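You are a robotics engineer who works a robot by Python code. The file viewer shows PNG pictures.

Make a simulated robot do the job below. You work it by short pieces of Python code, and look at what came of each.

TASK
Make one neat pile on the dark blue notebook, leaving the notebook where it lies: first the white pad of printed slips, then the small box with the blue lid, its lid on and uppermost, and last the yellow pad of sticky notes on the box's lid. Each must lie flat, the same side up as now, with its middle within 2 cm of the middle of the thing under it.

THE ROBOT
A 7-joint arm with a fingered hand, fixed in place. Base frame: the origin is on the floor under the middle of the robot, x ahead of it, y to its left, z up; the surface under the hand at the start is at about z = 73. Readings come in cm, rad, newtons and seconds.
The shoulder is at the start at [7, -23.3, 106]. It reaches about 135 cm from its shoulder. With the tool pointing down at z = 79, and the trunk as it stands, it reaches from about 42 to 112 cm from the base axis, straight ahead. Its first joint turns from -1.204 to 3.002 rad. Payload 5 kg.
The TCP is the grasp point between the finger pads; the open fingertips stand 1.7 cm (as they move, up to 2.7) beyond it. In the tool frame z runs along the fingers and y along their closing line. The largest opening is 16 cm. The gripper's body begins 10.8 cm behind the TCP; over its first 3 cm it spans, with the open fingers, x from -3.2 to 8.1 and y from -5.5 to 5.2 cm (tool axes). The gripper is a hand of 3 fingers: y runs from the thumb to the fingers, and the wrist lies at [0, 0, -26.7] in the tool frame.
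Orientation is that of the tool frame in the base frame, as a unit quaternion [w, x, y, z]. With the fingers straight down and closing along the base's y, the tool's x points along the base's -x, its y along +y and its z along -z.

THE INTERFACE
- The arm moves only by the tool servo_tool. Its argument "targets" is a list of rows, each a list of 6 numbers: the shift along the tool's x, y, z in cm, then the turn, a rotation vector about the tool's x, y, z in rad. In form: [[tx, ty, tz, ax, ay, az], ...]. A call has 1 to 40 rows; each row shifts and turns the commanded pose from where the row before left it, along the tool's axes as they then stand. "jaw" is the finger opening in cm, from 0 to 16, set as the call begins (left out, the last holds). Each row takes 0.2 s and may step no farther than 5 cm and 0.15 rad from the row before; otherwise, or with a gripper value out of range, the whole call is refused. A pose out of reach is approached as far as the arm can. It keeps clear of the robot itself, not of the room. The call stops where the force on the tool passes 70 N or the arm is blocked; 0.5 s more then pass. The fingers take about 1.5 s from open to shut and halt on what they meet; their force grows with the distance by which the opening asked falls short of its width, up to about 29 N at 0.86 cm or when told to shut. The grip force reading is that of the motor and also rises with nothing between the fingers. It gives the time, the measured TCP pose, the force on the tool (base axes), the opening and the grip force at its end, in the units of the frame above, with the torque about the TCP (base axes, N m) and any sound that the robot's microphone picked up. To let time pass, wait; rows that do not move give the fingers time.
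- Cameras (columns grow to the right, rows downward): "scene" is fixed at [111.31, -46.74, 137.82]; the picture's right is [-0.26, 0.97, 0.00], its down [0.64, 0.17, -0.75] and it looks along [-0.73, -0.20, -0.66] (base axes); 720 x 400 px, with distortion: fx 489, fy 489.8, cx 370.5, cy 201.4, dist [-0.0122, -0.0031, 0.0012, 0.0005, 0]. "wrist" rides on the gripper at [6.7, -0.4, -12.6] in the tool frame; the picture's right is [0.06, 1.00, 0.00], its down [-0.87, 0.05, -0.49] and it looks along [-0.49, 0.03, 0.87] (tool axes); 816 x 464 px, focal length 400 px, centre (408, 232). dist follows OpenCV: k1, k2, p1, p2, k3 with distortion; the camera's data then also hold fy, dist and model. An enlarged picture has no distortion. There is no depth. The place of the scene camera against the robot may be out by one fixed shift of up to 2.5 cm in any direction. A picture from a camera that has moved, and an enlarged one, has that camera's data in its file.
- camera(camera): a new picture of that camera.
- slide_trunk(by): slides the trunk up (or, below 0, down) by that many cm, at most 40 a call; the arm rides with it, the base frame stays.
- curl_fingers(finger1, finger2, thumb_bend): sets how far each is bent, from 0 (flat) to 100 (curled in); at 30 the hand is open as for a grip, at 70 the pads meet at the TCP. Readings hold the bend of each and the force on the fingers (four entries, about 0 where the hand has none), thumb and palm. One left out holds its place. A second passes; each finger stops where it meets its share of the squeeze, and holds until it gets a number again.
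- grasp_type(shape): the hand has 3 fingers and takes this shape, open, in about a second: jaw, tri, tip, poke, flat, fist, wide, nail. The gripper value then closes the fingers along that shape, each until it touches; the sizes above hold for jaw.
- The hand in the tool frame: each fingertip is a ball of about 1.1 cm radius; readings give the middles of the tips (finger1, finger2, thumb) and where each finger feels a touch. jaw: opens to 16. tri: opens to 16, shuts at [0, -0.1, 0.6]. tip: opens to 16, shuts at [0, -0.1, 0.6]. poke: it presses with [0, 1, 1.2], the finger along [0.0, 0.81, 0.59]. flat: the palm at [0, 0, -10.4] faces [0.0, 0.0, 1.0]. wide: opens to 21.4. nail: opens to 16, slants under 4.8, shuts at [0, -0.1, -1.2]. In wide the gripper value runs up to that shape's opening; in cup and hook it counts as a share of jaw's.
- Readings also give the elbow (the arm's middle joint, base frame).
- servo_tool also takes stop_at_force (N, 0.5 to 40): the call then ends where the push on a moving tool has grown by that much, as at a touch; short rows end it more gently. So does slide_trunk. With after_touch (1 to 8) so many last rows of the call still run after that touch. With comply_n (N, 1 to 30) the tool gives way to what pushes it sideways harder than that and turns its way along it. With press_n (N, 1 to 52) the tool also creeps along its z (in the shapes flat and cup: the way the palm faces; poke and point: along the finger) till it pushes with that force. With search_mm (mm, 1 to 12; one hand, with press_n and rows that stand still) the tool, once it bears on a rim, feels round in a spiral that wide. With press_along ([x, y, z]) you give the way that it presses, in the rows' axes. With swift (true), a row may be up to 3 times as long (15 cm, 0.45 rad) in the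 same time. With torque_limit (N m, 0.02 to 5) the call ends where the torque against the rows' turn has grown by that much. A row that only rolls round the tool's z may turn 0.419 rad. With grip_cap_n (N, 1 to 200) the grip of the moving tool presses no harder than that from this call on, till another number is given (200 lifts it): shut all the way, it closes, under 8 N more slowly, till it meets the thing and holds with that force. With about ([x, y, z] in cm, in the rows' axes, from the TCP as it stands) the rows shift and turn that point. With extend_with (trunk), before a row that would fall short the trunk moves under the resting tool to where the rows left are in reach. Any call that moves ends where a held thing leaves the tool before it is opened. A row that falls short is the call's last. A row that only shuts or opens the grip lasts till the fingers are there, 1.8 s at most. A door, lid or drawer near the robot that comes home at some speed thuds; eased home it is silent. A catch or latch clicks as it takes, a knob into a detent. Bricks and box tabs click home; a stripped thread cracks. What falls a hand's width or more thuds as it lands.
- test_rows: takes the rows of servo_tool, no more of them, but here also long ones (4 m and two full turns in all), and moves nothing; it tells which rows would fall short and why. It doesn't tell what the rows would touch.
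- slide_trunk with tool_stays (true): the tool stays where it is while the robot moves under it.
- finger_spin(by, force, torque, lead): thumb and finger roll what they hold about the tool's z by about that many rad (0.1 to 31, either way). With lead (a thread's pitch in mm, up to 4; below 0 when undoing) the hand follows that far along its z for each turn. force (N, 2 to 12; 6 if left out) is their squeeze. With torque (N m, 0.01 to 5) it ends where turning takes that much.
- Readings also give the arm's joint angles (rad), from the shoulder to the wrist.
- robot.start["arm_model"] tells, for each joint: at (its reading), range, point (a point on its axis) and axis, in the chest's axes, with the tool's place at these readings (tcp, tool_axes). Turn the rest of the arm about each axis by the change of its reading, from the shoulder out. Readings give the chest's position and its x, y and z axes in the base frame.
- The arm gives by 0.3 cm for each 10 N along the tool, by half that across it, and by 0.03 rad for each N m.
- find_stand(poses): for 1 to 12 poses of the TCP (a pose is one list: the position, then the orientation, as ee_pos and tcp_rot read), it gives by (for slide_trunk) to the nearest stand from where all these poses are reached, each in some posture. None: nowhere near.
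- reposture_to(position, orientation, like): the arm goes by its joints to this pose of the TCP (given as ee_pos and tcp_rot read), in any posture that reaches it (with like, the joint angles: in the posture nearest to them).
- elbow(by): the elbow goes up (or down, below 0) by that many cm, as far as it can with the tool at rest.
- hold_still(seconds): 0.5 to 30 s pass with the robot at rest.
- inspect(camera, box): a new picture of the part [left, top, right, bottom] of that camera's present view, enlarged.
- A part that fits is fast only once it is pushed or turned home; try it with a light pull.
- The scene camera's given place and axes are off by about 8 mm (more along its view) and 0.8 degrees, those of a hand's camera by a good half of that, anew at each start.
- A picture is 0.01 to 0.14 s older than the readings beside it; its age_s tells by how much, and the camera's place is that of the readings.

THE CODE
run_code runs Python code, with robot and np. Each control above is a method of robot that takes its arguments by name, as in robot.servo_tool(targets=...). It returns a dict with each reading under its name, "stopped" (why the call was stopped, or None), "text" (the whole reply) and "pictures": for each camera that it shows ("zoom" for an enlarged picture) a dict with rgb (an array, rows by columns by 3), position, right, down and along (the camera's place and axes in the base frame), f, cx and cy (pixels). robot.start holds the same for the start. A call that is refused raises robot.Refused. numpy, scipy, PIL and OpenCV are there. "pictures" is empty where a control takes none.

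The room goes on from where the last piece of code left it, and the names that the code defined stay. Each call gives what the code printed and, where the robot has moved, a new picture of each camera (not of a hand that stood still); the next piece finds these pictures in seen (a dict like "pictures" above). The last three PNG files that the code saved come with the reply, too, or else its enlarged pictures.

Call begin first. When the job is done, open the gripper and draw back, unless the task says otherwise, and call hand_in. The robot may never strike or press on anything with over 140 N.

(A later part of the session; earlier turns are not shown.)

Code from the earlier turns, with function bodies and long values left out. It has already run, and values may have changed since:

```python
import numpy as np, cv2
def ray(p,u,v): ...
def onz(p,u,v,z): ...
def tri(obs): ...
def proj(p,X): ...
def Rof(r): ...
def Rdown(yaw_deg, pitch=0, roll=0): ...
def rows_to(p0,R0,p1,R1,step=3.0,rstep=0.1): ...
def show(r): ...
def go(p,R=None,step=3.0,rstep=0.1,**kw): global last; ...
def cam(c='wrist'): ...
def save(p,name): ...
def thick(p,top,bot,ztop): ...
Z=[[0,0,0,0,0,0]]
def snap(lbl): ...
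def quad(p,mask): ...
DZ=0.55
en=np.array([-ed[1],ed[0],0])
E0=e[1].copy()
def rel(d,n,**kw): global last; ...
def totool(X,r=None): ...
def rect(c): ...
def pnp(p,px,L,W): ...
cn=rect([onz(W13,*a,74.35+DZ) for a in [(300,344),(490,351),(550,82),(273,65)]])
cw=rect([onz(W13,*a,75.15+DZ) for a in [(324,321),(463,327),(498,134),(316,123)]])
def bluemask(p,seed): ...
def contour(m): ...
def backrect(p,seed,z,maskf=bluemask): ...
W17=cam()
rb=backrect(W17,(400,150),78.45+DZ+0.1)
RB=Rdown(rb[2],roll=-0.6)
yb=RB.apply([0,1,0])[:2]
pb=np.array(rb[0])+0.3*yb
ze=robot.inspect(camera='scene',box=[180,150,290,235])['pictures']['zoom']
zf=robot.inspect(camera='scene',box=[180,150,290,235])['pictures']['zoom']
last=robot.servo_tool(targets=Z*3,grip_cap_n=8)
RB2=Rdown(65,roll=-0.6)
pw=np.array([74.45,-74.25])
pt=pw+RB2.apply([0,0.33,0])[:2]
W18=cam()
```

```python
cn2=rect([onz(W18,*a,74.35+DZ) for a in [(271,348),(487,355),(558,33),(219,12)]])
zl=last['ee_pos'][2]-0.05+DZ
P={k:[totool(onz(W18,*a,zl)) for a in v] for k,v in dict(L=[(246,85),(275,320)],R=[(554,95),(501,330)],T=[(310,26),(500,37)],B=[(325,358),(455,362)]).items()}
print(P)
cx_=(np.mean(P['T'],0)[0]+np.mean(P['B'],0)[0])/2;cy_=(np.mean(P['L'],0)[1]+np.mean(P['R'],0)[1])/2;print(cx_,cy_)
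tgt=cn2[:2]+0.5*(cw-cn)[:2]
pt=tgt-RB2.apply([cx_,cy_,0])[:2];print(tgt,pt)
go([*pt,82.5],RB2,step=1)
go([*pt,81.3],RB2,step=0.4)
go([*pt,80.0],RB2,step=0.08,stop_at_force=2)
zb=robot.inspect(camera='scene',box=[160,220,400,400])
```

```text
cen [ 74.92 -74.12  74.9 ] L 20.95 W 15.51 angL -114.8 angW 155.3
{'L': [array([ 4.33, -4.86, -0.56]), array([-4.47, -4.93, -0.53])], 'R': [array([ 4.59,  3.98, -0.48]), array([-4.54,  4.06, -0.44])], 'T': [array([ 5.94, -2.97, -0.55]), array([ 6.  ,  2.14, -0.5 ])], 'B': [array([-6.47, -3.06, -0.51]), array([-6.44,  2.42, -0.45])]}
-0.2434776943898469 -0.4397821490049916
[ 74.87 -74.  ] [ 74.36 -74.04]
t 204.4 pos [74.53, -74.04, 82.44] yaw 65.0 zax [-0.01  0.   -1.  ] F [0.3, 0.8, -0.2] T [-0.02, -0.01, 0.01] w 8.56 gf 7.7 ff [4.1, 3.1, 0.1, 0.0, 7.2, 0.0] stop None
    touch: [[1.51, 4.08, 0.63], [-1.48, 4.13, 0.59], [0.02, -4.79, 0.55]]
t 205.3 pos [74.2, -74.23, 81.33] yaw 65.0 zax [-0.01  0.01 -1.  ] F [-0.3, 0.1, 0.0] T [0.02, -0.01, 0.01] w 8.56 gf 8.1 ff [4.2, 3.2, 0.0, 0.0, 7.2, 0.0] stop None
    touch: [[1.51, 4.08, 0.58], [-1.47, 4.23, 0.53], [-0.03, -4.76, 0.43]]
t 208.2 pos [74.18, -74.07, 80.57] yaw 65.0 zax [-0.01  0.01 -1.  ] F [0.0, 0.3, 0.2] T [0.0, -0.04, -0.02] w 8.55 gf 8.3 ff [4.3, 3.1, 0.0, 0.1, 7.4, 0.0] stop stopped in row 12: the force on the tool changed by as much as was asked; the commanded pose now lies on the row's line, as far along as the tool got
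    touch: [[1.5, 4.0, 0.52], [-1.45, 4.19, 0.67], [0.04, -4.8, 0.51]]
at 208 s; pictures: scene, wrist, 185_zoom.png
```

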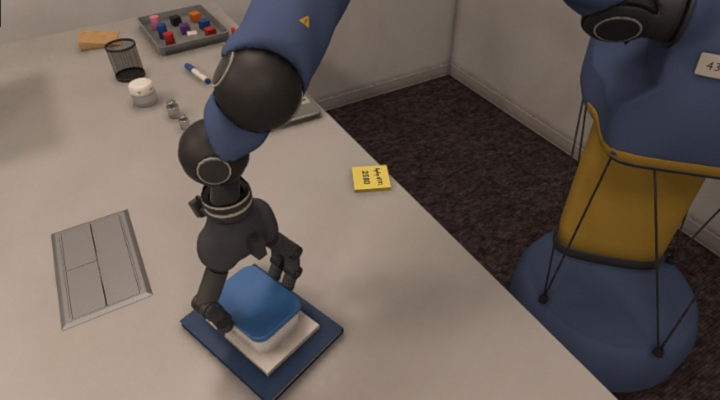

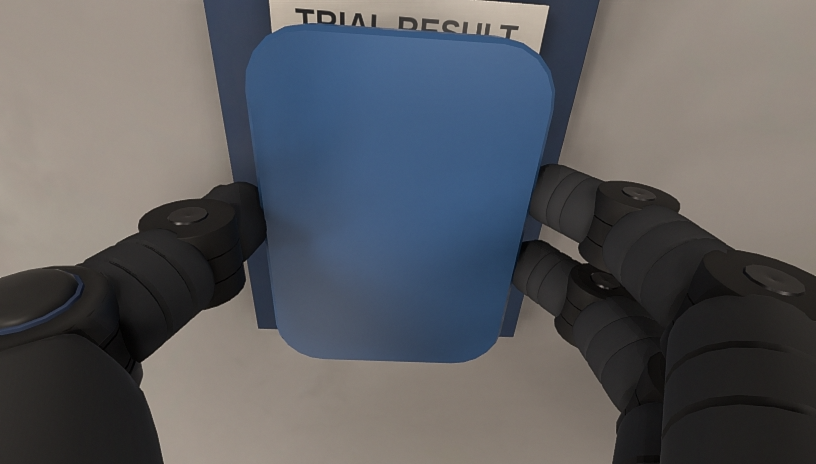

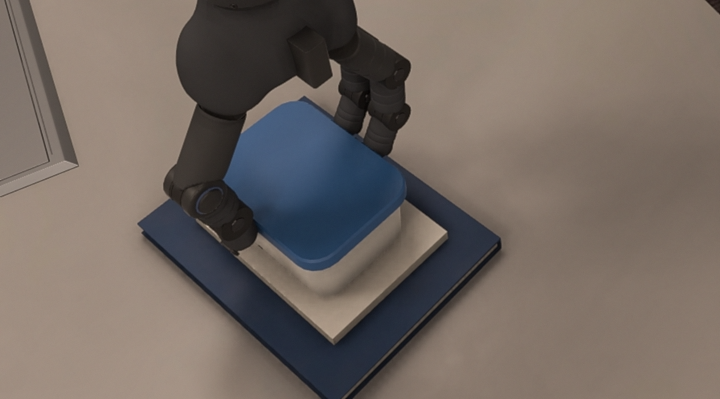

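```python
last=robot.servo_tool(targets=Z*6,jaw=11.5);show(last)
rel([0,0,6],6)
go([71,-81,93],Rdown(65));W19=cam();save(W19,'w19.png')
go([55,-72,94],Rdown(10))
go([31,-64,85],Rdown(-45))
W20=cam()
zy=robot.inspect(camera='wrist',box=[280,80,540,280])['pictures']['zoom'];save(zy,'zy.png')
```

```text
t 210.8 pos [74.18, -74.07, 80.56] yaw 65.0 zax [-0.01  0.01 -1.  ] F [-0.8, -0.1, 0.9] T [-0.01, -0.02, 0.02] w 11.35 gf 0.1 ff [0.0, 0.0, 0.1, 0.0, 0.1, 0.0] stop None
t 212.5 pos [74.36, -73.95, 86.46] yaw 65.0 zax [-0.02  0.   -1.  ] F [-1.4, 0.0, 0.4] T [0.0, 0.0, 0.01] w 11.35 gf 0.2 ff [0.0, 0.0, 0.1, 0.0, 0.1, 0.0] stop None
t 213.7 pos [71.11, -80.96, 93.05] yaw 65.1 zax [ 0.01  0.   -1.  ] F [0.1, -0.2, -0.7] T [0.03, -0.02, 0.01] w 11.35 gf 0.0 ff [0.0, 0.0, 0.1, 0.0, 0.0, 0.0] stop None
t 216.1 pos [54.73, -72.18, 93.93] yaw 9.8 zax [ 0. -0. -1.] F [-0.2, -0.5, 0.5] T [0.02, 0.0, -0.02] w 11.35 gf 0.1 ff [0.1, 0.0, 0.0, 0.1, 0.1, 0.0] stop None
t 218.6 pos [30.97, -63.9, 84.9] yaw -44.8 zax [-0.  0. -1.] F [-0.4, -0.9, 0.2] T [0.03, -0.02, -0.02] w 11.35 gf 0.1 ff [0.1, 0.0, 0.1, 0.1, 0.0, 0.0] stop None
at 219 s; pictures: scene, wrist, w19.png, zy.png
```

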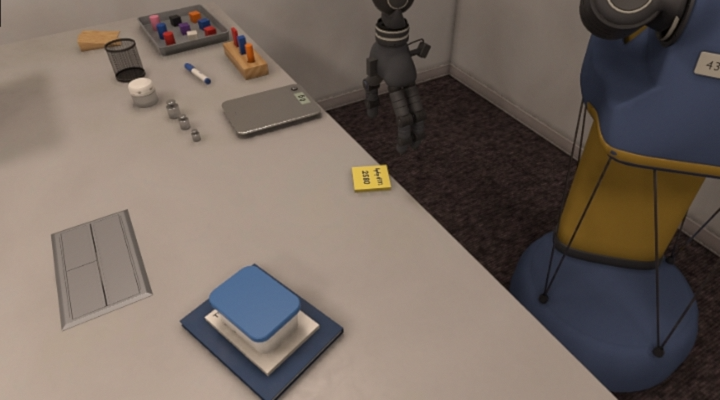

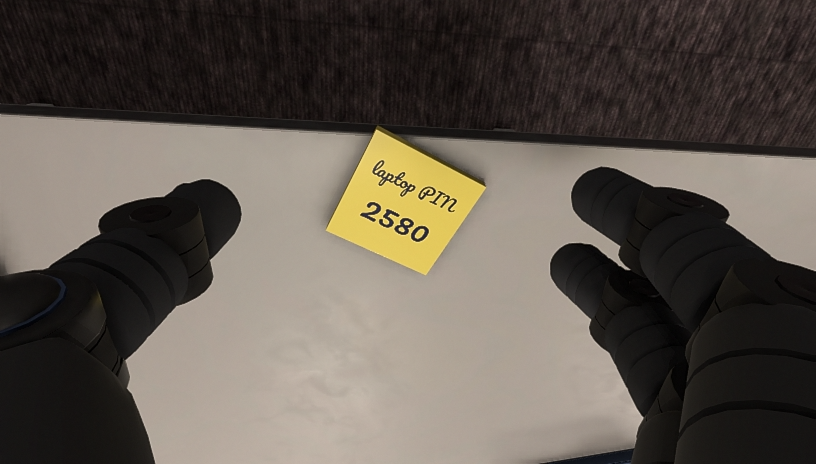

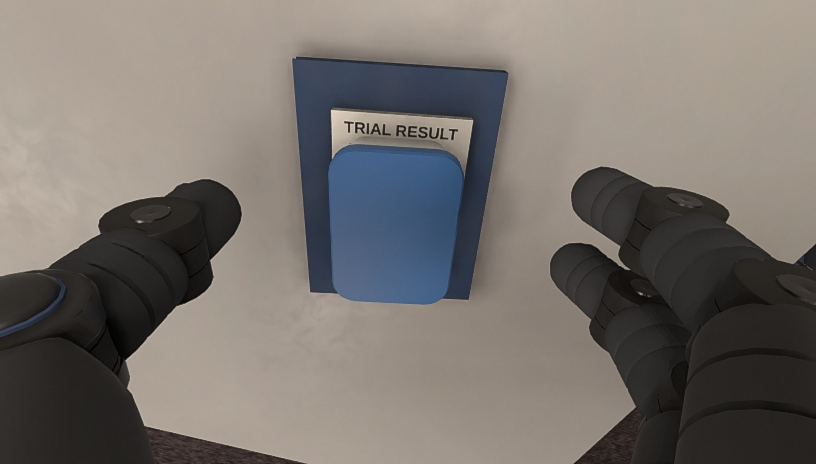

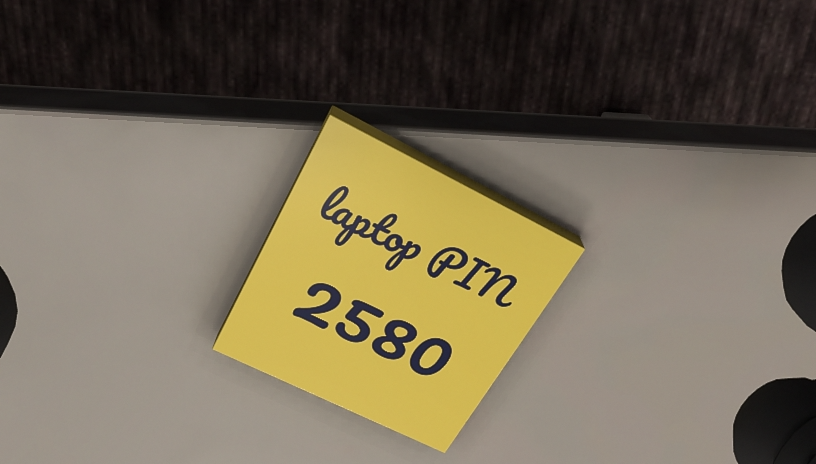

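```python
ypx=[(213,349),(445,453),(585,248),(331,113)]
for z in (73.85,74.0): cy0=rect([onz(zy,*a,z+DZ) for a in ypx])
pnp(zy,ypx,7.6,7.6)
print(thick(zy,(585,248),(579,235),73.9+DZ),thick(zy,(331,113),(333,105),73.9+DZ))
print([ (onz(zy,*a,73.9+DZ)-E0)@en for a in ypx])
print([ (onz(zy,*a,73.03+DZ)-E0)@en for a in [(0,107),(300,121),(815,153)]])
zs=robot.inspect(camera='scene',box=[340,158,404,198])['pictures']['zoom'];save(zs,'zs.png')
cn3=rect([onz(W19,*a,74.35+DZ) for a in [(309,291),(469,299),(508,73),(292,59)]])
lidp=[onz(W19,*a,80.55+DZ) for a in [(329,175),(332,275),(463,185),(450,282),(355,146),(435,151),(360,302),(425,304)]]
R65=Rdown(65.2);q=np.array([R65.inv().apply(x-cn3) for x in lidp]);print(q)
```

```text
cen [ 34.17 -67.19  74.4 ] L 7.66 W 7.63 angL 110.4 angW 20.3
cen [ 34.11 -67.14  74.55] L 7.61 W 7.58 angL 110.4 angW 20.3
pnp cen [ 34.13 -67.15  74.5 ] ang 110.3 corners z [np.float64(74.53), np.float64(74.53), np.float64(74.47), np.float64(74.47)]
(np.float64(0.9400000000000001), np.float64(0.4062686007655203)) (np.float64(0.78), np.float64(0.24087167432554935))
[np.float64(-6.482039480050318), np.float64(-9.737541499705467), np.float64(-2.83643597712736), np.float64(0.4403453755462188)]
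[np.float64(-0.08500803016989877), np.float64(-0.041610666281211905), np.float64(-0.17762937728738848)]
cen [ 74.84 -74.41  74.9 ] L 20.85 W 15.57 angL -115.0 angW 155.1
[[ 4.29 -4.27 -6.2 ]
 [-3.78 -4.35 -6.2 ]
 [ 4.12  4.59 -6.2 ]
 [-3.89  4.63 -6.2 ]
 [ 6.35 -2.55 -6.2 ]
 [ 6.33  2.52 -6.2 ]
 [-6.27 -2.24 -6.2 ]
 [-6.16  2.89 -6.2 ]]
at 219 s; pictures: zs.png
```

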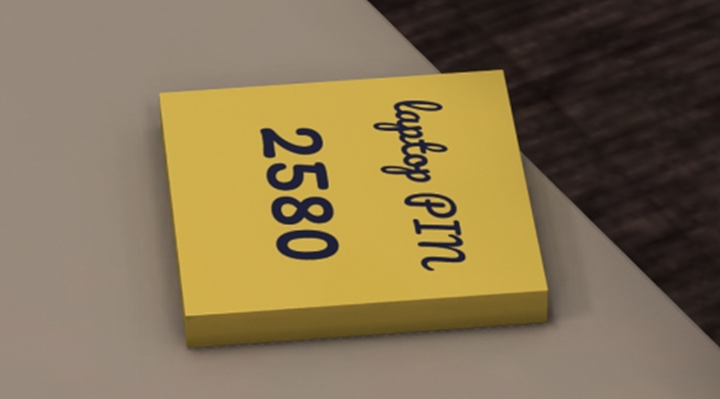

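```python
print(thick(zs,(185,316),(188,348),74.6),thick(zs,(546,291),(547,322),74.6))
RY=Rdown(20.3,roll=-0.7)
print(robot.test_rows(targets=rows_to(last['ee_pos'],Rof(last),[33,-66,74.3],Rdown(45.7,roll=4),4,0.14))['text'])
last=robot.servo_tool(targets=Z,jaw=9.8)
go([34.1,-66.95,81],RY,step=2)
W21=cam()
def yelmask(p,seed):
    h=cv2.cvtColor(p['rgb'],cv2.COLOR_RGB2HSV)
    m=((h[...,0]>18)&(h[...,0]<38)&(h[...,1]>90)&(h[...,2]>120)).astype(np.uint8)
    n,l,st,_=cv2.connectedComponentsWithStats(m);k=1+np.argmax(st[1:,4]);return (l==k).astype(np.uint8)
ry=backrect(W21,None,73.93+DZ,yelmask);print(ry)
```

```text
(np.float64(0.84), np.float64(2.2102167084794484)) (np.float64(0.81), np.float64(2.1761639371680936))
every row is in reach
fingertips at the last pose, as now bent (base frame): [[27.2, -62.6, 73.4], [29.3, -60.5, 73.3], [38.0, -71.1, 74.5]]
t 223.7 pos [34.01, -66.88, 80.98] yaw 20.6 zax [-0.01  0.01 -1.  ] F [0.7, -0.7, 0.0] T [0.01, 0.02, 0.02] w 9.72 gf 0.0 ff [0.0, 0.0, 0.0, 0.0, 0.1, 0.0] stop None
((34.36549758911133, -67.28911590576172), (7.716259002685547, 7.725752353668213), 20.58189582824707)
at 224 s; pictures: scene, wrist
```

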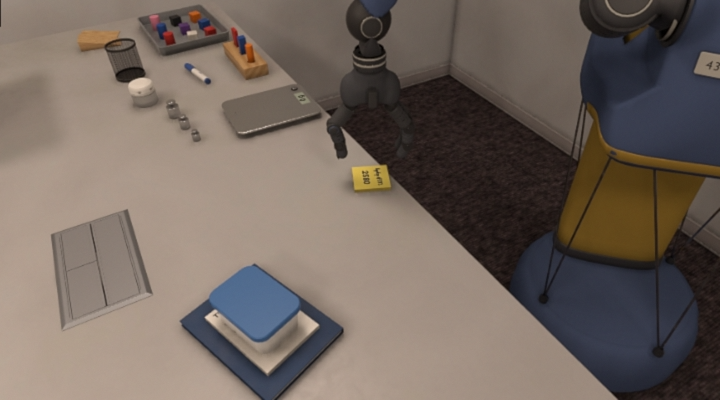

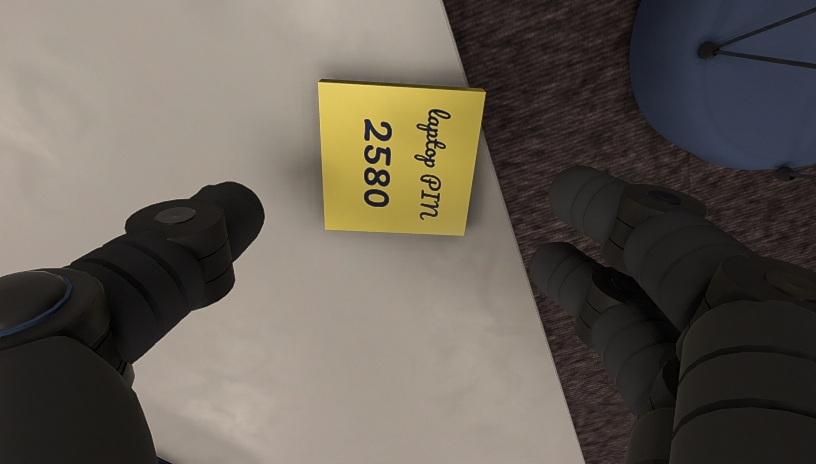

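```python
RY=Rdown(20.5,roll=-1.3);yy=RY.apply([0,1,0])[:2]
py=np.array([34.3,-67.25])+0.25*yy
go([*py,76.5],RY,step=1)
go([*py,75.4],RY,step=0.4)
go([*py,74.4],RY,step=0.08,stop_at_force=2.5)
print(last['fingertips'])
last=robot.servo_tool(targets=Z*10,jaw=6.3,grip_cap_n=4);show(last);print(last['fingertips'],last.get('mean force'))
zs=robot.inspect(camera='scene',box=[320,135,430,205])
```

```text
t 225.1 pos [34.24, -67.12, 76.46] yaw 20.3 zax [-0.01  0.01 -1.  ] F [1.0, 0.0, -0.1] T [-0.01, 0.0, 0.0] w 9.72 gf 0.0 ff [0.0, 0.1, 0.0, 0.0, 0.1, 0.1] stop None
t 225.9 pos [34.27, -66.98, 75.48] yaw 20.3 zax [-0.01  0.02 -1.  ] F [0.2, -0.3, -0.3] T [0.01, 0.01, 0.02] w 9.72 gf 0.0 ff [0.1, 0.0, 0.0, 0.1, 0.0, 0.0] stop None
t 228.1 pos [34.33, -67.12, 74.74] yaw 20.3 zax [-0.01  0.02 -1.  ] F [0.7, -0.2, 0.2] T [-0.04, -0.03, -0.01] w 9.71 gf 0.0 ff [0.0, 0.1, 0.0, 0.0, 0.6, 0.0] stop stopped in row 9: the force on the tool changed by as much as was asked; the commanded pose now lies on the row's line, as far along as the tool got
    touch: [-, -, [-0.25, -6.81, 1.7]]
[[1.5, 5.91, 0.59], [-1.46, 5.92, 0.8], [0.03, -6.13, 0.45]]
t 230.9 pos [34.25, -67.11, 74.86] yaw 20.4 zax [-0.01  0.02 -1.  ] F [0.5, -0.7, 2.2] T [-0.06, -0.06, 0.03] w 7.05 gf 4.2 ff [1.3, 1.8, 0.0, 0.1, 4.6, 0.0] stop None
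    touch: [[1.51, 3.66, 1.08], [-1.49, 3.66, 1.17], [0.03, -4.27, 1.13]]
[[1.55, 4.46, 0.71], [-1.54, 4.48, 0.68], [-0.02, -4.7, 0.45]] [0.46, -0.19, 2.11]
at 231 s; pictures: scene, wrist, 206_zoom.png
```

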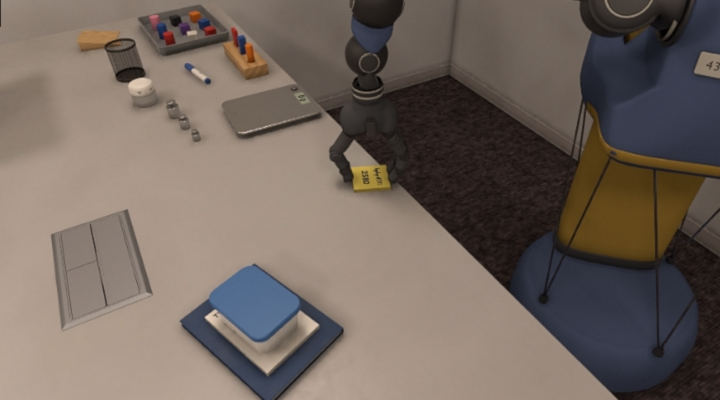

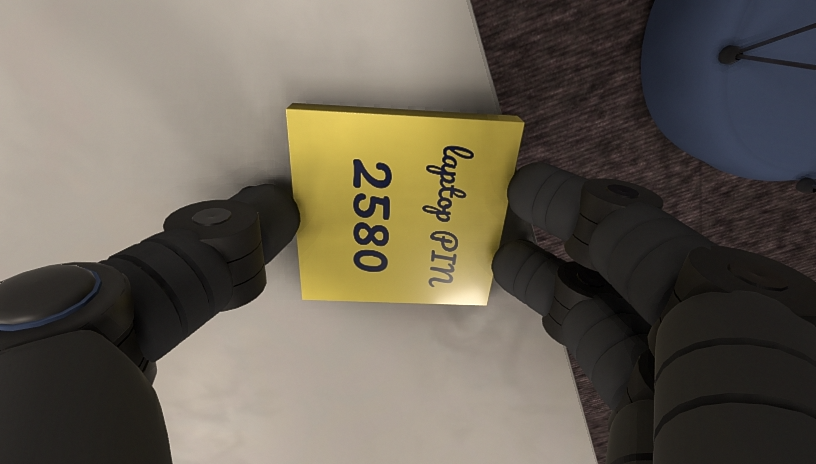

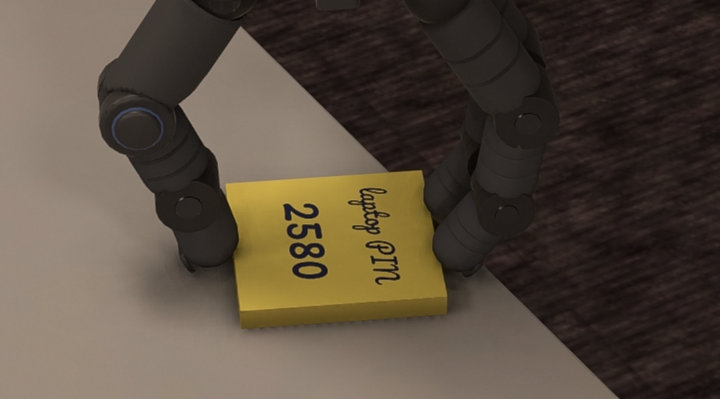

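```python
RY2=Rdown(45.7,roll=-1.3)
p=np.array(last['ee_pos'])+en*1.4
go(p,RY2,step=0.2,rstep=0.03)
print(last['fingertips'])
zs=robot.inspect(camera='scene',box=[320,135,430,205])
```

```text
t 234.3 pos [33.3, -66.05, 74.87] yaw 45.9 zax [-0.01  0.03 -1.  ] F [0.8, 0.3, 2.6] T [-0.01, 0.01, -0.04] w 6.98 gf 4.1 ff [1.3, 1.5, 0.0, 0.0, 3.7, 0.1] stop None
    touch: [[1.46, 3.71, 1.2], [-1.46, 3.69, 1.23], [0.06, -4.1, 1.11]]
[[1.55, 4.46, 0.71], [-1.49, 4.37, 0.55], [-0.02, -4.7, 0.45]]
at 234 s; pictures: scene, wrist, 209_zoom.png
```

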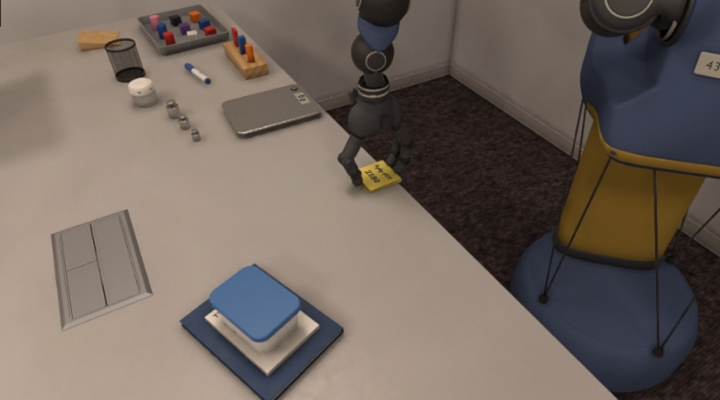

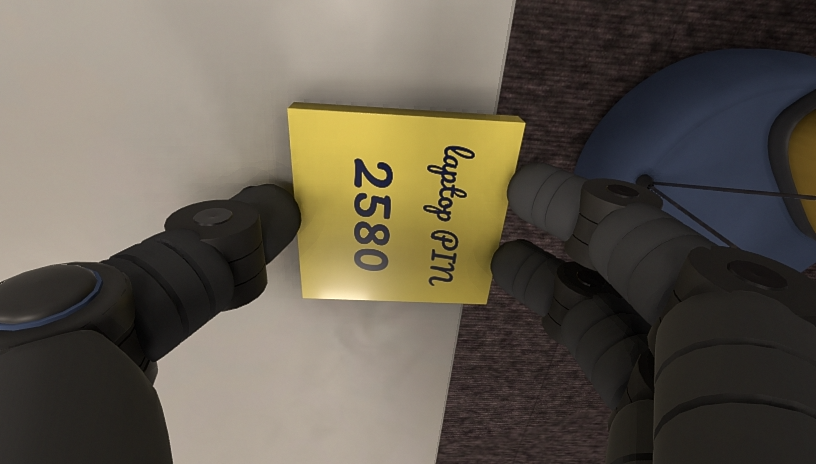

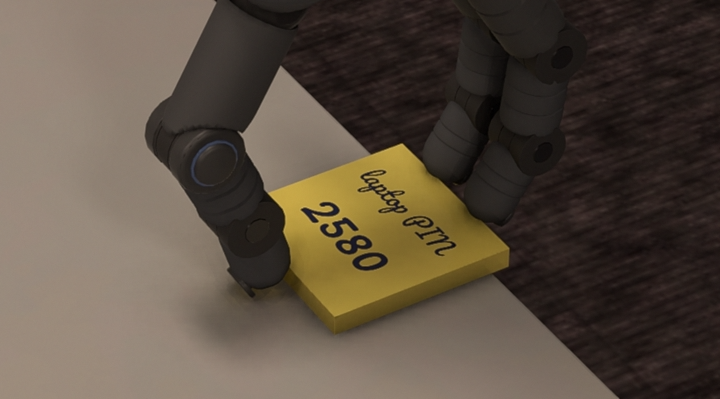

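```python
last=robot.servo_tool(targets=Z*5,jaw=9);show(last)
W22=cam();ry=backrect(W22,None,73.85+DZ,yelmask);print(ry,totool([*ry[0],73.85]))
print([(onz(W22,*a,72.93+DZ)-np.r_[ry[0],0])@en for a in [(515,0),(435,463)]])
p=np.array(last['ee_pos'])
rel([0,0,0.4],2)
RY3=Rdown(45.7,roll=3.8)
py=p[:2]+0.1*en[:2]
go([*py,75.0],RY3,step=0.2,rstep=0.02)
go([*py,73.9],RY3,step=0.06,stop_at_force=2.5)
print(last['fingertips'])
def tipsb():
    return [np.round(np.array(last['ee_pos'])+Rof(last).apply(t),2) for t in last['fingertips']]
print(tipsb())
zs=robot.inspect(camera='scene',box=[320,135,430,205])
```

```text
t 236.2 pos [33.31, -66.04, 74.83] yaw 45.9 zax [-0.01  0.03 -1.  ] F [0.3, -0.3, -0.2] T [-0.02, 0.01, 0.01] w 9.1 gf 0.1 ff [0.1, 0.1, 0.1, 0.1, 0.3, 0.0] stop None
((33.55154037475586, -65.99138641357422), (7.777833938598633, 7.82149600982666), 45.669593811035156) [-0.2  -0.17  0.98]
[np.float64(3.092902947557608), np.float64(3.096272650212435)]
t 236.9 pos [33.25, -65.98, 75.28] yaw 45.9 zax [-0.01  0.03 -1.  ] F [-0.5, -0.4, 0.1] T [0.01, 0.02, 0.02] w 9.03 gf 0.1 ff [0.0, 0.0, 0.0, 0.1, 0.0, 0.0] stop None
t 238.3 pos [33.28, -66.02, 75.01] yaw 45.4 zax [ 0.05 -0.05 -1.  ] F [-0.3, 0.2, -0.3] T [-0.03, 0.0, -0.02] w 9.01 gf 0.1 ff [0.0, 0.0, 0.0, 0.0, 0.0, 0.0] stop None
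t 241.7 pos [33.3, -65.85, 74.49] yaw 45.7 zax [ 0.05 -0.04 -1.  ] F [0.1, 0.2, -0.2] T [0.01, -0.01, -0.03] w 9.01 gf 0.1 ff [0.0, 0.0, 0.1, 0.1, 0.0, 0.0] stop stopped in row 14: the force on the tool changed by as much as was asked; the commanded pose now lies on the row's line, as far along as the tool got
[[1.53, 5.5, 0.79], [-1.47, 5.5, 0.61], [-0.02, -5.67, 0.57]]
[array([ 28.34, -63.14,  73.34]), array([ 30.43, -60.99,  73.53]), array([ 37.39, -69.81,  74.29])]
at 242 s; pictures: scene, wrist, 216_zoom.png
```

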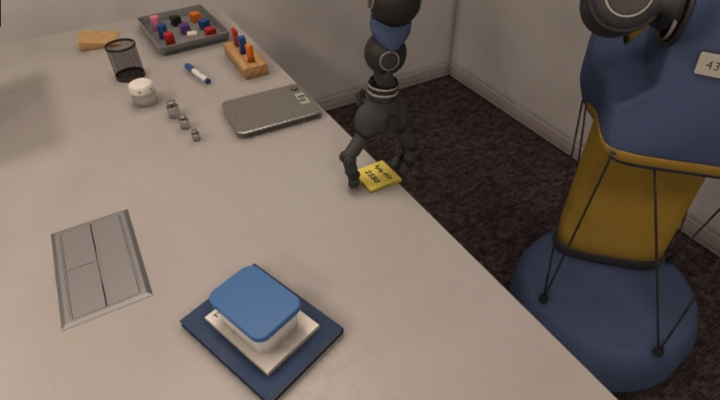

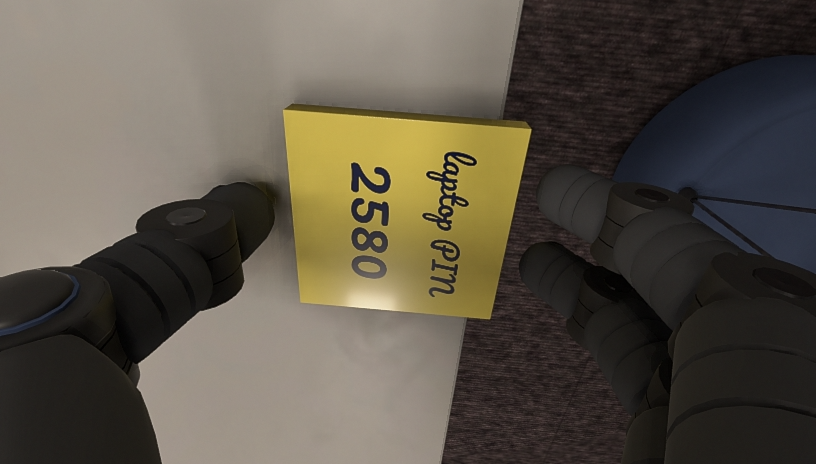

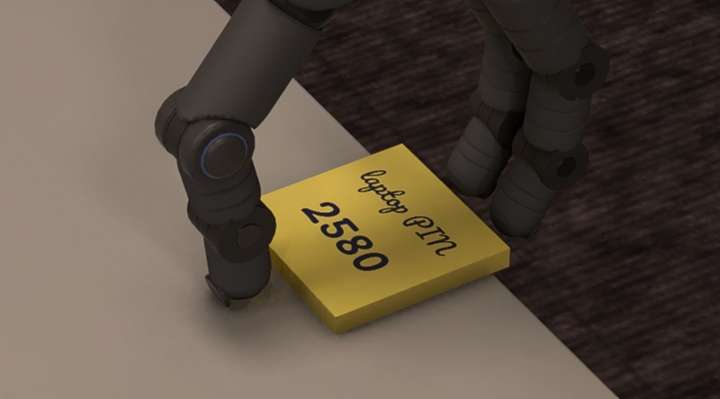

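```python
last=robot.servo_tool(targets=Z*7,press_n=1.5);show(last);print(tipsb())
last=robot.servo_tool(targets=Z*10,jaw=6.2,grip_cap_n=8);show(last);print(last['fingertips'],last.get('mean force'),tipsb())
zs=robot.inspect(camera='scene',box=[320,135,430,205])
```

```text
t 243.3 pos [33.28, -65.87, 74.44] yaw 45.4 zax [ 0.05 -0.04 -1.  ] F [0.5, 0.2, 0.9] T [-0.05, -0.02, 0.0] w 8.94 gf 0.0 ff [0.0, 0.0, 0.0, 0.0, 0.9, 0.0] stop None
    touch: [-, -, [0.4, -6.4, 1.71]]
[array([ 28.34, -63.14,  73.28]), array([ 30.43, -61.  ,  73.47]), array([ 37.35, -69.85,  74.25])]
t 245.9 pos [33.33, -65.9, 74.51] yaw 45.6 zax [ 0.05 -0.04 -1.  ] F [1.2, -0.6, 2.6] T [-0.14, -0.15, 0.02] w 7.19 gf 8.2 ff [3.1, 3.1, 0.0, 0.0, 9.0, 0.0] stop None
    touch: [[1.47, 3.6, 0.73], [-1.46, 3.66, 0.67], [0.17, -4.49, 1.05]]
[[1.55, 4.55, 0.59], [-1.55, 4.54, 0.58], [0.0, -4.88, 0.47]] [0.43, -0.65, 2.94] [array([ 29.04, -63.86,  73.6 ]), array([ 31.21, -61.65,  73.62]), array([ 36.83, -69.33,  74.38])]
at 246 s; pictures: scene, wrist, 220_zoom.png
```

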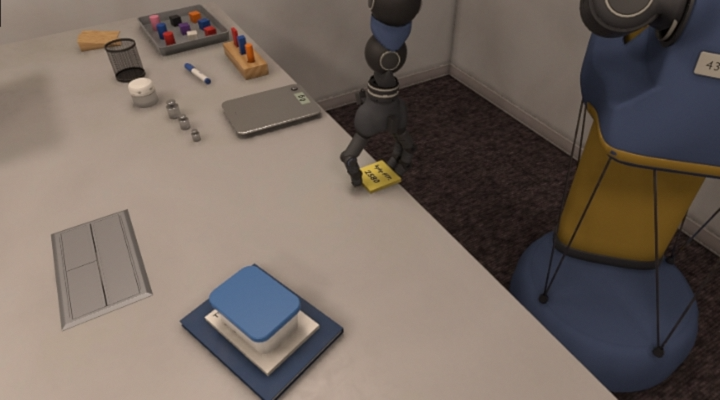

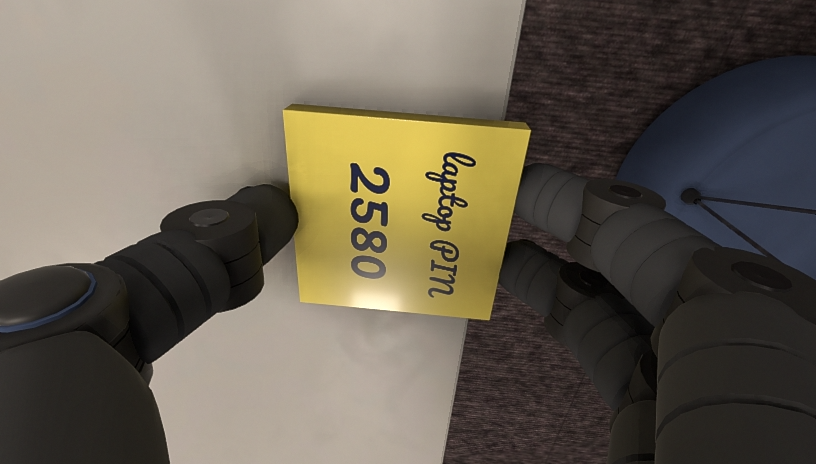

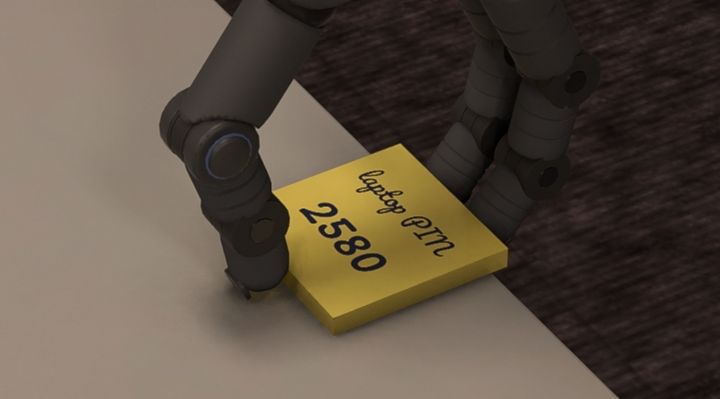

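```python
rel([0,0,0.4],6);print(last['fingertips'])
if not last['stopped']:
    rel([0,0,0.6],6);print(last['fingertips'])
if not last['stopped']:
    last=robot.hold_still(seconds=2);show(last);print(last['fingertips'],last.get('mean force'))
zs=robot.inspect(camera='scene',box=[320,135,430,205])
```

```text
t 247.6 pos [33.07, -66.0, 74.57] yaw 45.7 zax [ 0.05 -0.04 -1.  ] F [-0.1, 1.2, -0.7] T [0.04, 0.03, 0.01] w 7.11 gf 8.0 ff [3.7, 3.6, 0.1, 0.1, 6.8, 0.0] stop None
    touch: [[1.49, 3.74, 0.69], [-1.53, 3.65, 0.71], [0.02, -3.9, 0.76]]
[[1.55, 4.55, 0.59], [-1.46, 4.53, 0.63], [-0.03, -4.88, 0.65]]
t 249.2 pos [33.08, -65.96, 75.19] yaw 45.6 zax [ 0.05 -0.05 -1.  ] F [-0.5, 0.2, -0.1] T [0.0, -0.01, 0.02] w 7.11 gf 7.9 ff [3.6, 3.6, 0.0, 0.0, 6.8, 0.0] stop None
    touch: [[1.52, 3.69, 0.67], [-1.51, 3.68, 0.68], [0.05, -3.87, 0.67]]
[[1.55, 4.55, 0.59], [-1.46, 4.53, 0.63], [-0.03, -4.88, 0.65]]
t 251.2 pos [33.07, -65.96, 75.19] yaw 45.6 zax [ 0.05 -0.05 -1.  ] F [-0.7, 0.7, -0.3] T [0.06, 0.02, -0.02] w 7.11 gf 7.6 ff [3.7, 3.6, 0.1, 0.0, 6.7, 0.0] stop None
    touch: [[1.48, 3.78, 0.72], [-1.52, 3.63, 0.71], [0.01, -3.89, 0.69]]
[[1.55, 4.55, 0.59], [-1.46, 4.53, 0.63], [-0.03, -4.88, 0.65]] [0.04, -0.08, -0.33]
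at 251 s; pictures: scene, wrist, 225_zoom.png
```

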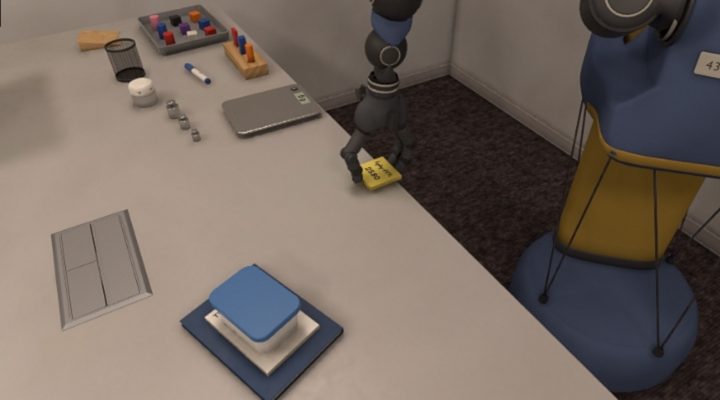

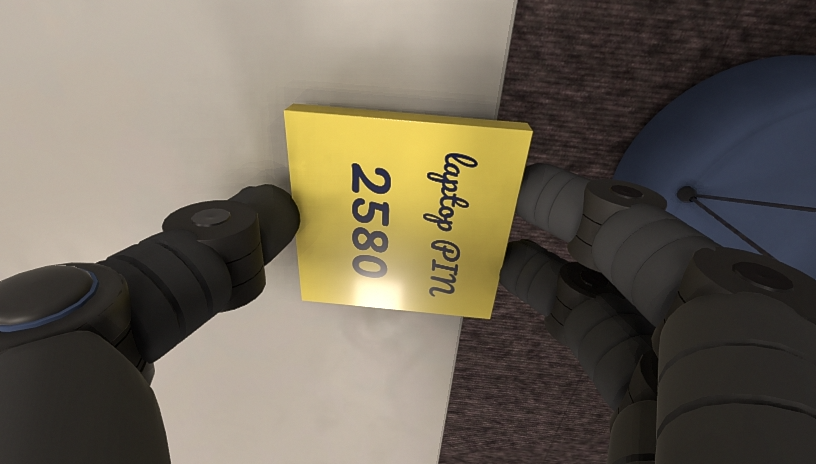

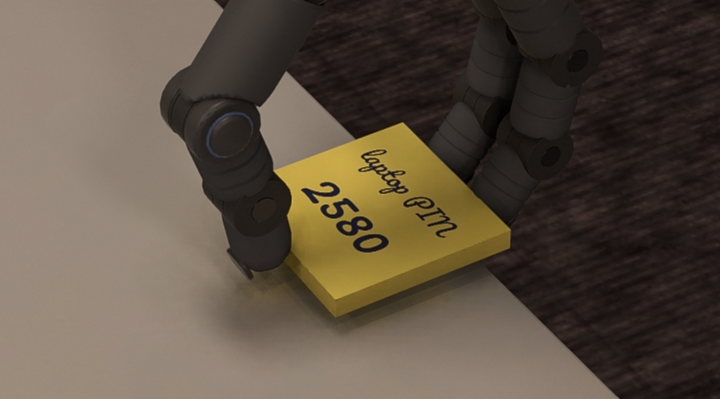

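```python
W23=seen['wrist']
rel([0,0,1.8],6)
RY4=Rdown(65.2,roll=3.8)
if not last['stopped']: go([41,-73,77.3],RY3,step=0.8)
if not last['stopped']: go([53,-74,78],RY4,step=0.8,rstep=0.03)
if not last['stopped']: go([60,-76,84.8],RY4,step=0.8)
if not last['stopped']: go([73,-77,84.8],RY4,step=0.8)
W24=cam()
zb=robot.inspect(camera='scene',box=[160,220,400,400])
```

```text
t 252.6 pos [33.16, -66.0, 77.02] yaw 45.6 zax [ 0.05 -0.05 -1.  ] F [0.1, -0.3, -0.7] T [0.01, 0.02, 0.0] w 7.13 gf 7.7 ff [3.3, 4.1, 0.0, 0.0, 7.0, 0.1] stop None
    touch: [[1.49, 3.65, 0.77], [-1.54, 3.76, 0.68], [0.0, -3.92, 0.8]]
t 255.8 pos [41.08, -73.16, 77.23] yaw 46.1 zax [ 0.04 -0.04 -1.  ] F [0.0, 0.0, -0.4] T [-0.01, 0.03, 0.02] w 7.12 gf 8.2 ff [3.3, 4.0, 0.0, 0.0, 6.9, 0.0] stop None
    touch: [[1.47, 3.69, 0.67], [-1.43, 3.68, 0.63], [-0.1, -3.94, 0.78]]
t 259.3 pos [52.98, -73.83, 78.0] yaw 65.1 zax [ 0.06 -0.03 -1.  ] F [0.2, -0.3, -0.7] T [0.03, -0.02, -0.03] w 7.12 gf 8.0 ff [3.3, 4.0, 0.1, 0.1, 6.7, 0.0] stop None
    touch: [[1.44, 3.75, 0.7], [-1.45, 3.68, 0.7], [0.03, -3.9, 0.74]]
t 262.4 pos [59.97, -75.87, 84.67] yaw 65.1 zax [ 0.06 -0.03 -1.  ] F [-1.0, 0.0, -0.9] T [0.0, 0.01, 0.02] w 7.12 gf 7.9 ff [3.2, 4.0, 0.1, 0.1, 6.6, 0.1] stop None
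    touch: [[1.5, 3.74, 0.73], [-1.44, 3.75, 0.71], [0.01, -3.96, 0.77]]
t 265.4 pos [68.99, -76.87, 84.91] yaw 65.0 zax [ 0.06 -0.03 -1.  ] F [0.0, 0.7, 0.6] T [0.0, -0.03, -0.02] w 6.15 gf 0.0 ff [0.0, 0.0, 0.0, 0.0, 0.0, 0.0] stop stopped in row 14: the held thing left the tool; the commanded pose is now the measured one
at 265 s; pictures: scene, wrist, 233_zoom.png
```

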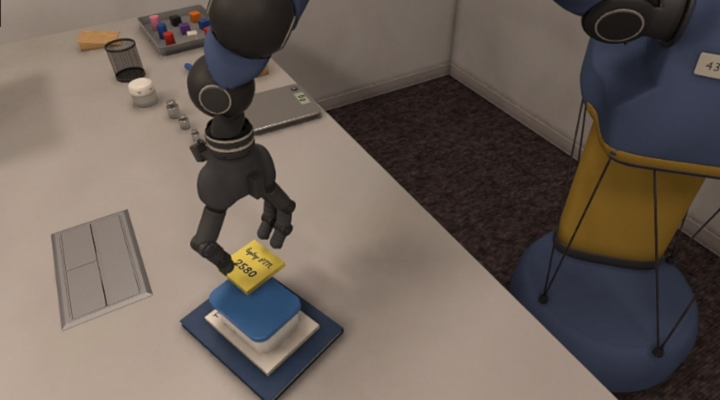

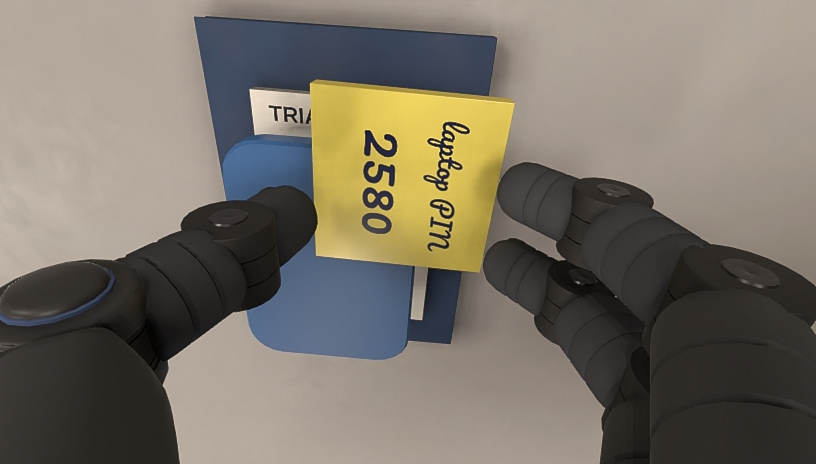

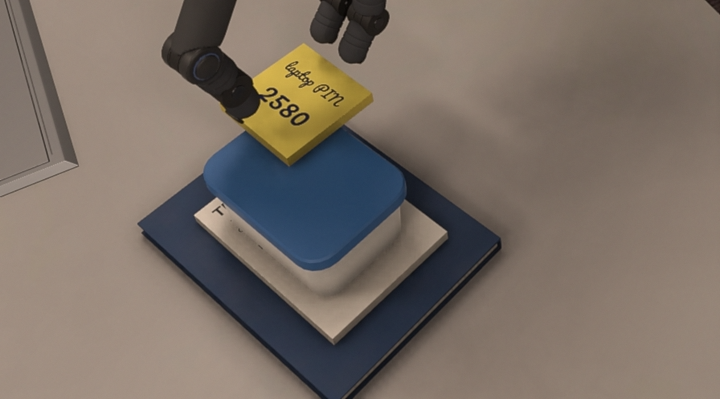

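```python
W25=cam()
ypx=[(316,256),(478,272),(515,103),(310,84)]
t,Rp=pnp(W25,ypx,7.6,7.6)
cy1=rect([onz(W25,*a,81.43+DZ) for a in ypx])
lidc=cn3+R65.apply([0.05,0.15,0])
print('pad in lid frame',R65.inv().apply(cy1-lidc))
q=np.array([R65.inv().apply(onz(W25,*a,80.55+DZ)-lidc) for a in [(223,165),(247,310),(411,270),(409,330),(280,352),(370,359),(255,138),(300,139)]]);print(q)
print([R65.inv().apply(x-np.r_[lidc[:2],0]) for x in tipsb()])
zb=robot.inspect(camera='scene',box=[190,225,330,345])
```

```text
pnp cen [ 69.19 -77.12  82.12] ang -116.3 corners z [np.float64(82.18), np.float64(82.03), np.float64(82.05), np.float64(82.2)]
cen [ 69.24 -77.08  81.98] L 7.68 W 7.65 angL -116.4 angW 154.3
pad in lid frame [ 4.72  3.81 -7.08]
[[ 4.75 -4.3  -6.2 ]
 [-3.55 -4.37 -6.2 ]
 [ 0.    4.38 -6.2 ]
 [-3.94  4.53 -6.2 ]
 [-6.52 -2.84 -6.2 ]
 [-6.42  2.42 -6.2 ]
 [ 6.1  -2.69 -6.2 ]
 [ 6.21 -0.74 -6.2 ]]
[array([  6.04,   8.21, -84.03]), array([  3.12,   8.18, -84.05]), array([  4.63,  -0.11, -84.72])]
at 265 s; pictures: 236_zoom.png
```

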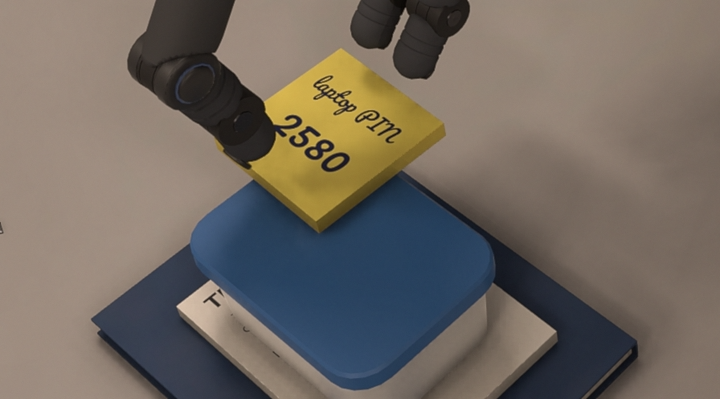

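```python
last=robot.servo_tool(targets=Z*5,jaw=10.5);show(last)
RP=Rdown(64.5,roll=6)
def L2B(x,y):  # lid frame -> base xy
    return (lidc+R65.apply([x,y,0]))[:2]
def inlid(X): 
    v=R65.inv().apply(np.r_[np.array(X)[:2]-lidc[:2],0]);return np.round([v[0],v[1],X[2]],2)
fo=RP.apply([0,6.3,0.62])
F=np.r_[L2B(4.7,9.6),80.97]
pT=F-fo;print(pT)
go([*pT[:2],85],RP,step=0.6,rstep=0.02)
go([*pT[:2],83.3],RP,step=0.4)
print([inlid(t) for t in tipsb()])
go(pT,RP,step=0.15,stop_at_force=2.5)
print([inlid(t) for t in tipsb()])
zb=robot.inspect(camera='scene',box=[190,225,330,345])
```

```text
t 267.9 pos [68.98, -76.85, 84.89] yaw 65.0 zax [ 0.06 -0.03 -1.  ] F [0.0, 0.2, -0.6] T [-0.01, -0.01, 0.0] w 10.38 gf 0.1 ff [0.1, 0.1, 0.1, 0.0, 0.0, 0.0] stop None
[ 69.59 -77.31  82.25]
t 269.0 pos [69.46, -77.27, 85.06] yaw 64.8 zax [ 0.1  -0.04 -0.99] F [-0.4, 0.3, 0.0] T [0.04, 0.01, 0.03] w 10.38 gf 0.2 ff [0.0, 0.1, 0.1, 0.0, 0.0, 0.0] stop None
t 270.4 pos [69.61, -77.22, 83.37] yaw 64.2 zax [ 0.09 -0.05 -0.99] F [-1.1, 0.6, 0.1] T [-0.01, -0.02, 0.0] w 10.38 gf 0.1 ff [0.0, 0.1, 0.1, 0.0, 0.0, 0.1] stop None
[array([ 6.09,  9.65, 82.08]), array([ 3.11,  9.62, 82.09]), array([ 4.73, -3.01, 83.56])]
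t 272.3 pos [69.71, -77.4, 82.04] yaw 64.2 zax [ 0.09 -0.05 -0.99] F [-0.2, 0.2, 0.2] T [0.02, 0.02, 0.03] w 10.38 gf 0.0 ff [0.0, 0.0, 0.0, 0.0, 0.0, 0.1] stop None
[array([ 6.22,  9.49, 80.75]), array([ 3.23,  9.46, 80.76]), array([ 4.85, -3.18, 82.23])]
at 272 s; pictures: scene, wrist, 241_zoom.png
```

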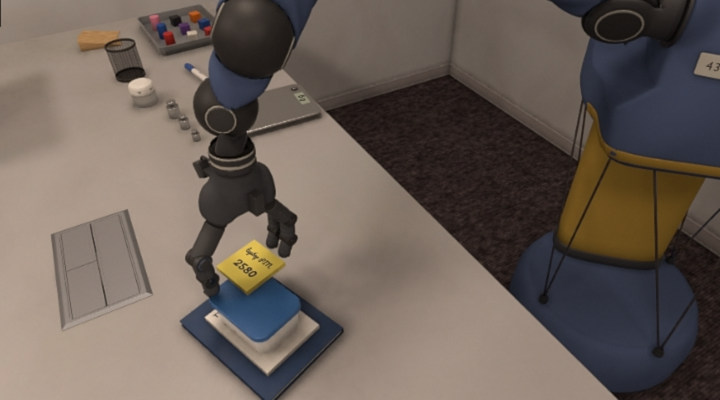

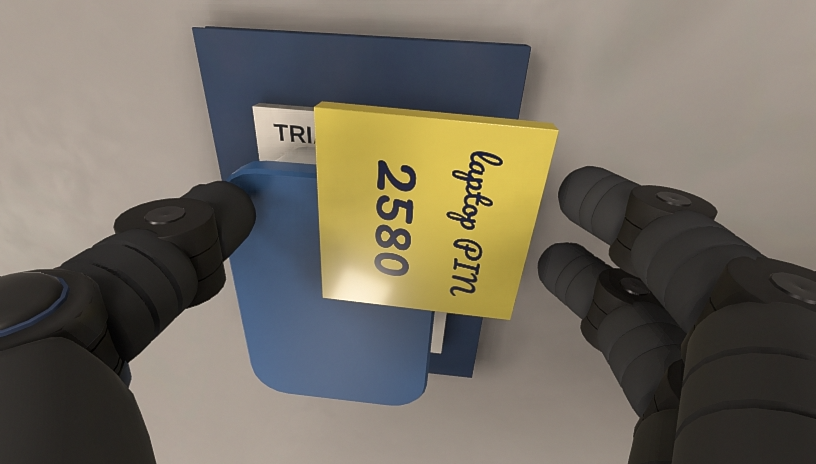

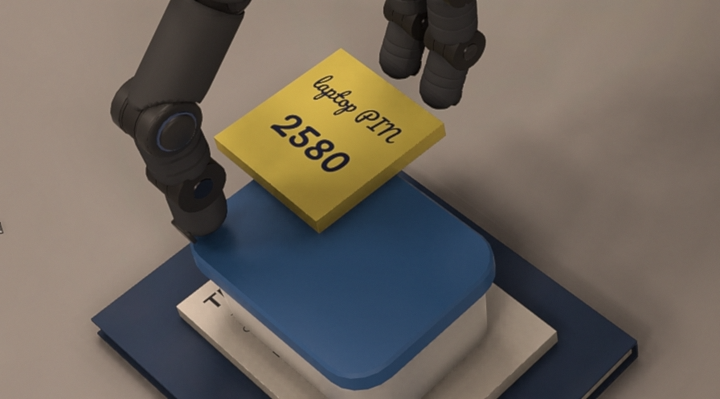

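```python
ly=R65.apply([0,1,0]);lx=R65.apply([1,0,0])
rel([0,0,0.12],1)
rel(-ly*2.4,16,stop_at_force=2.5)
print([inlid(t) for t in tipsb()])
zb=robot.inspect(camera='scene',box=[190,225,330,345])
```

```text
t 272.9 pos [69.64, -77.36, 82.28] yaw 64.2 zax [ 0.09 -0.05 -0.99] F [-0.1, -0.2, 0.6] T [-0.02, 0.02, -0.03] w 10.38 gf 0.0 ff [0.0, 0.0, 0.0, 0.1, 0.0, 0.0] stop None
t 276.4 pos [71.73, -78.44, 82.1] yaw 64.2 zax [ 0.09 -0.05 -0.99] F [0.4, 0.1, -0.4] T [0.03, 0.04, 0.01] w 10.41 gf 0.0 ff [0.1, 0.2, 0.0, 0.0, 0.0, 0.0] stop None
[array([ 6.31,  7.22, 80.81]), array([ 3.32,  7.19, 80.82]), array([ 4.94, -5.45, 82.29])]
at 276 s; pictures: scene, wrist, 245_zoom.png
```

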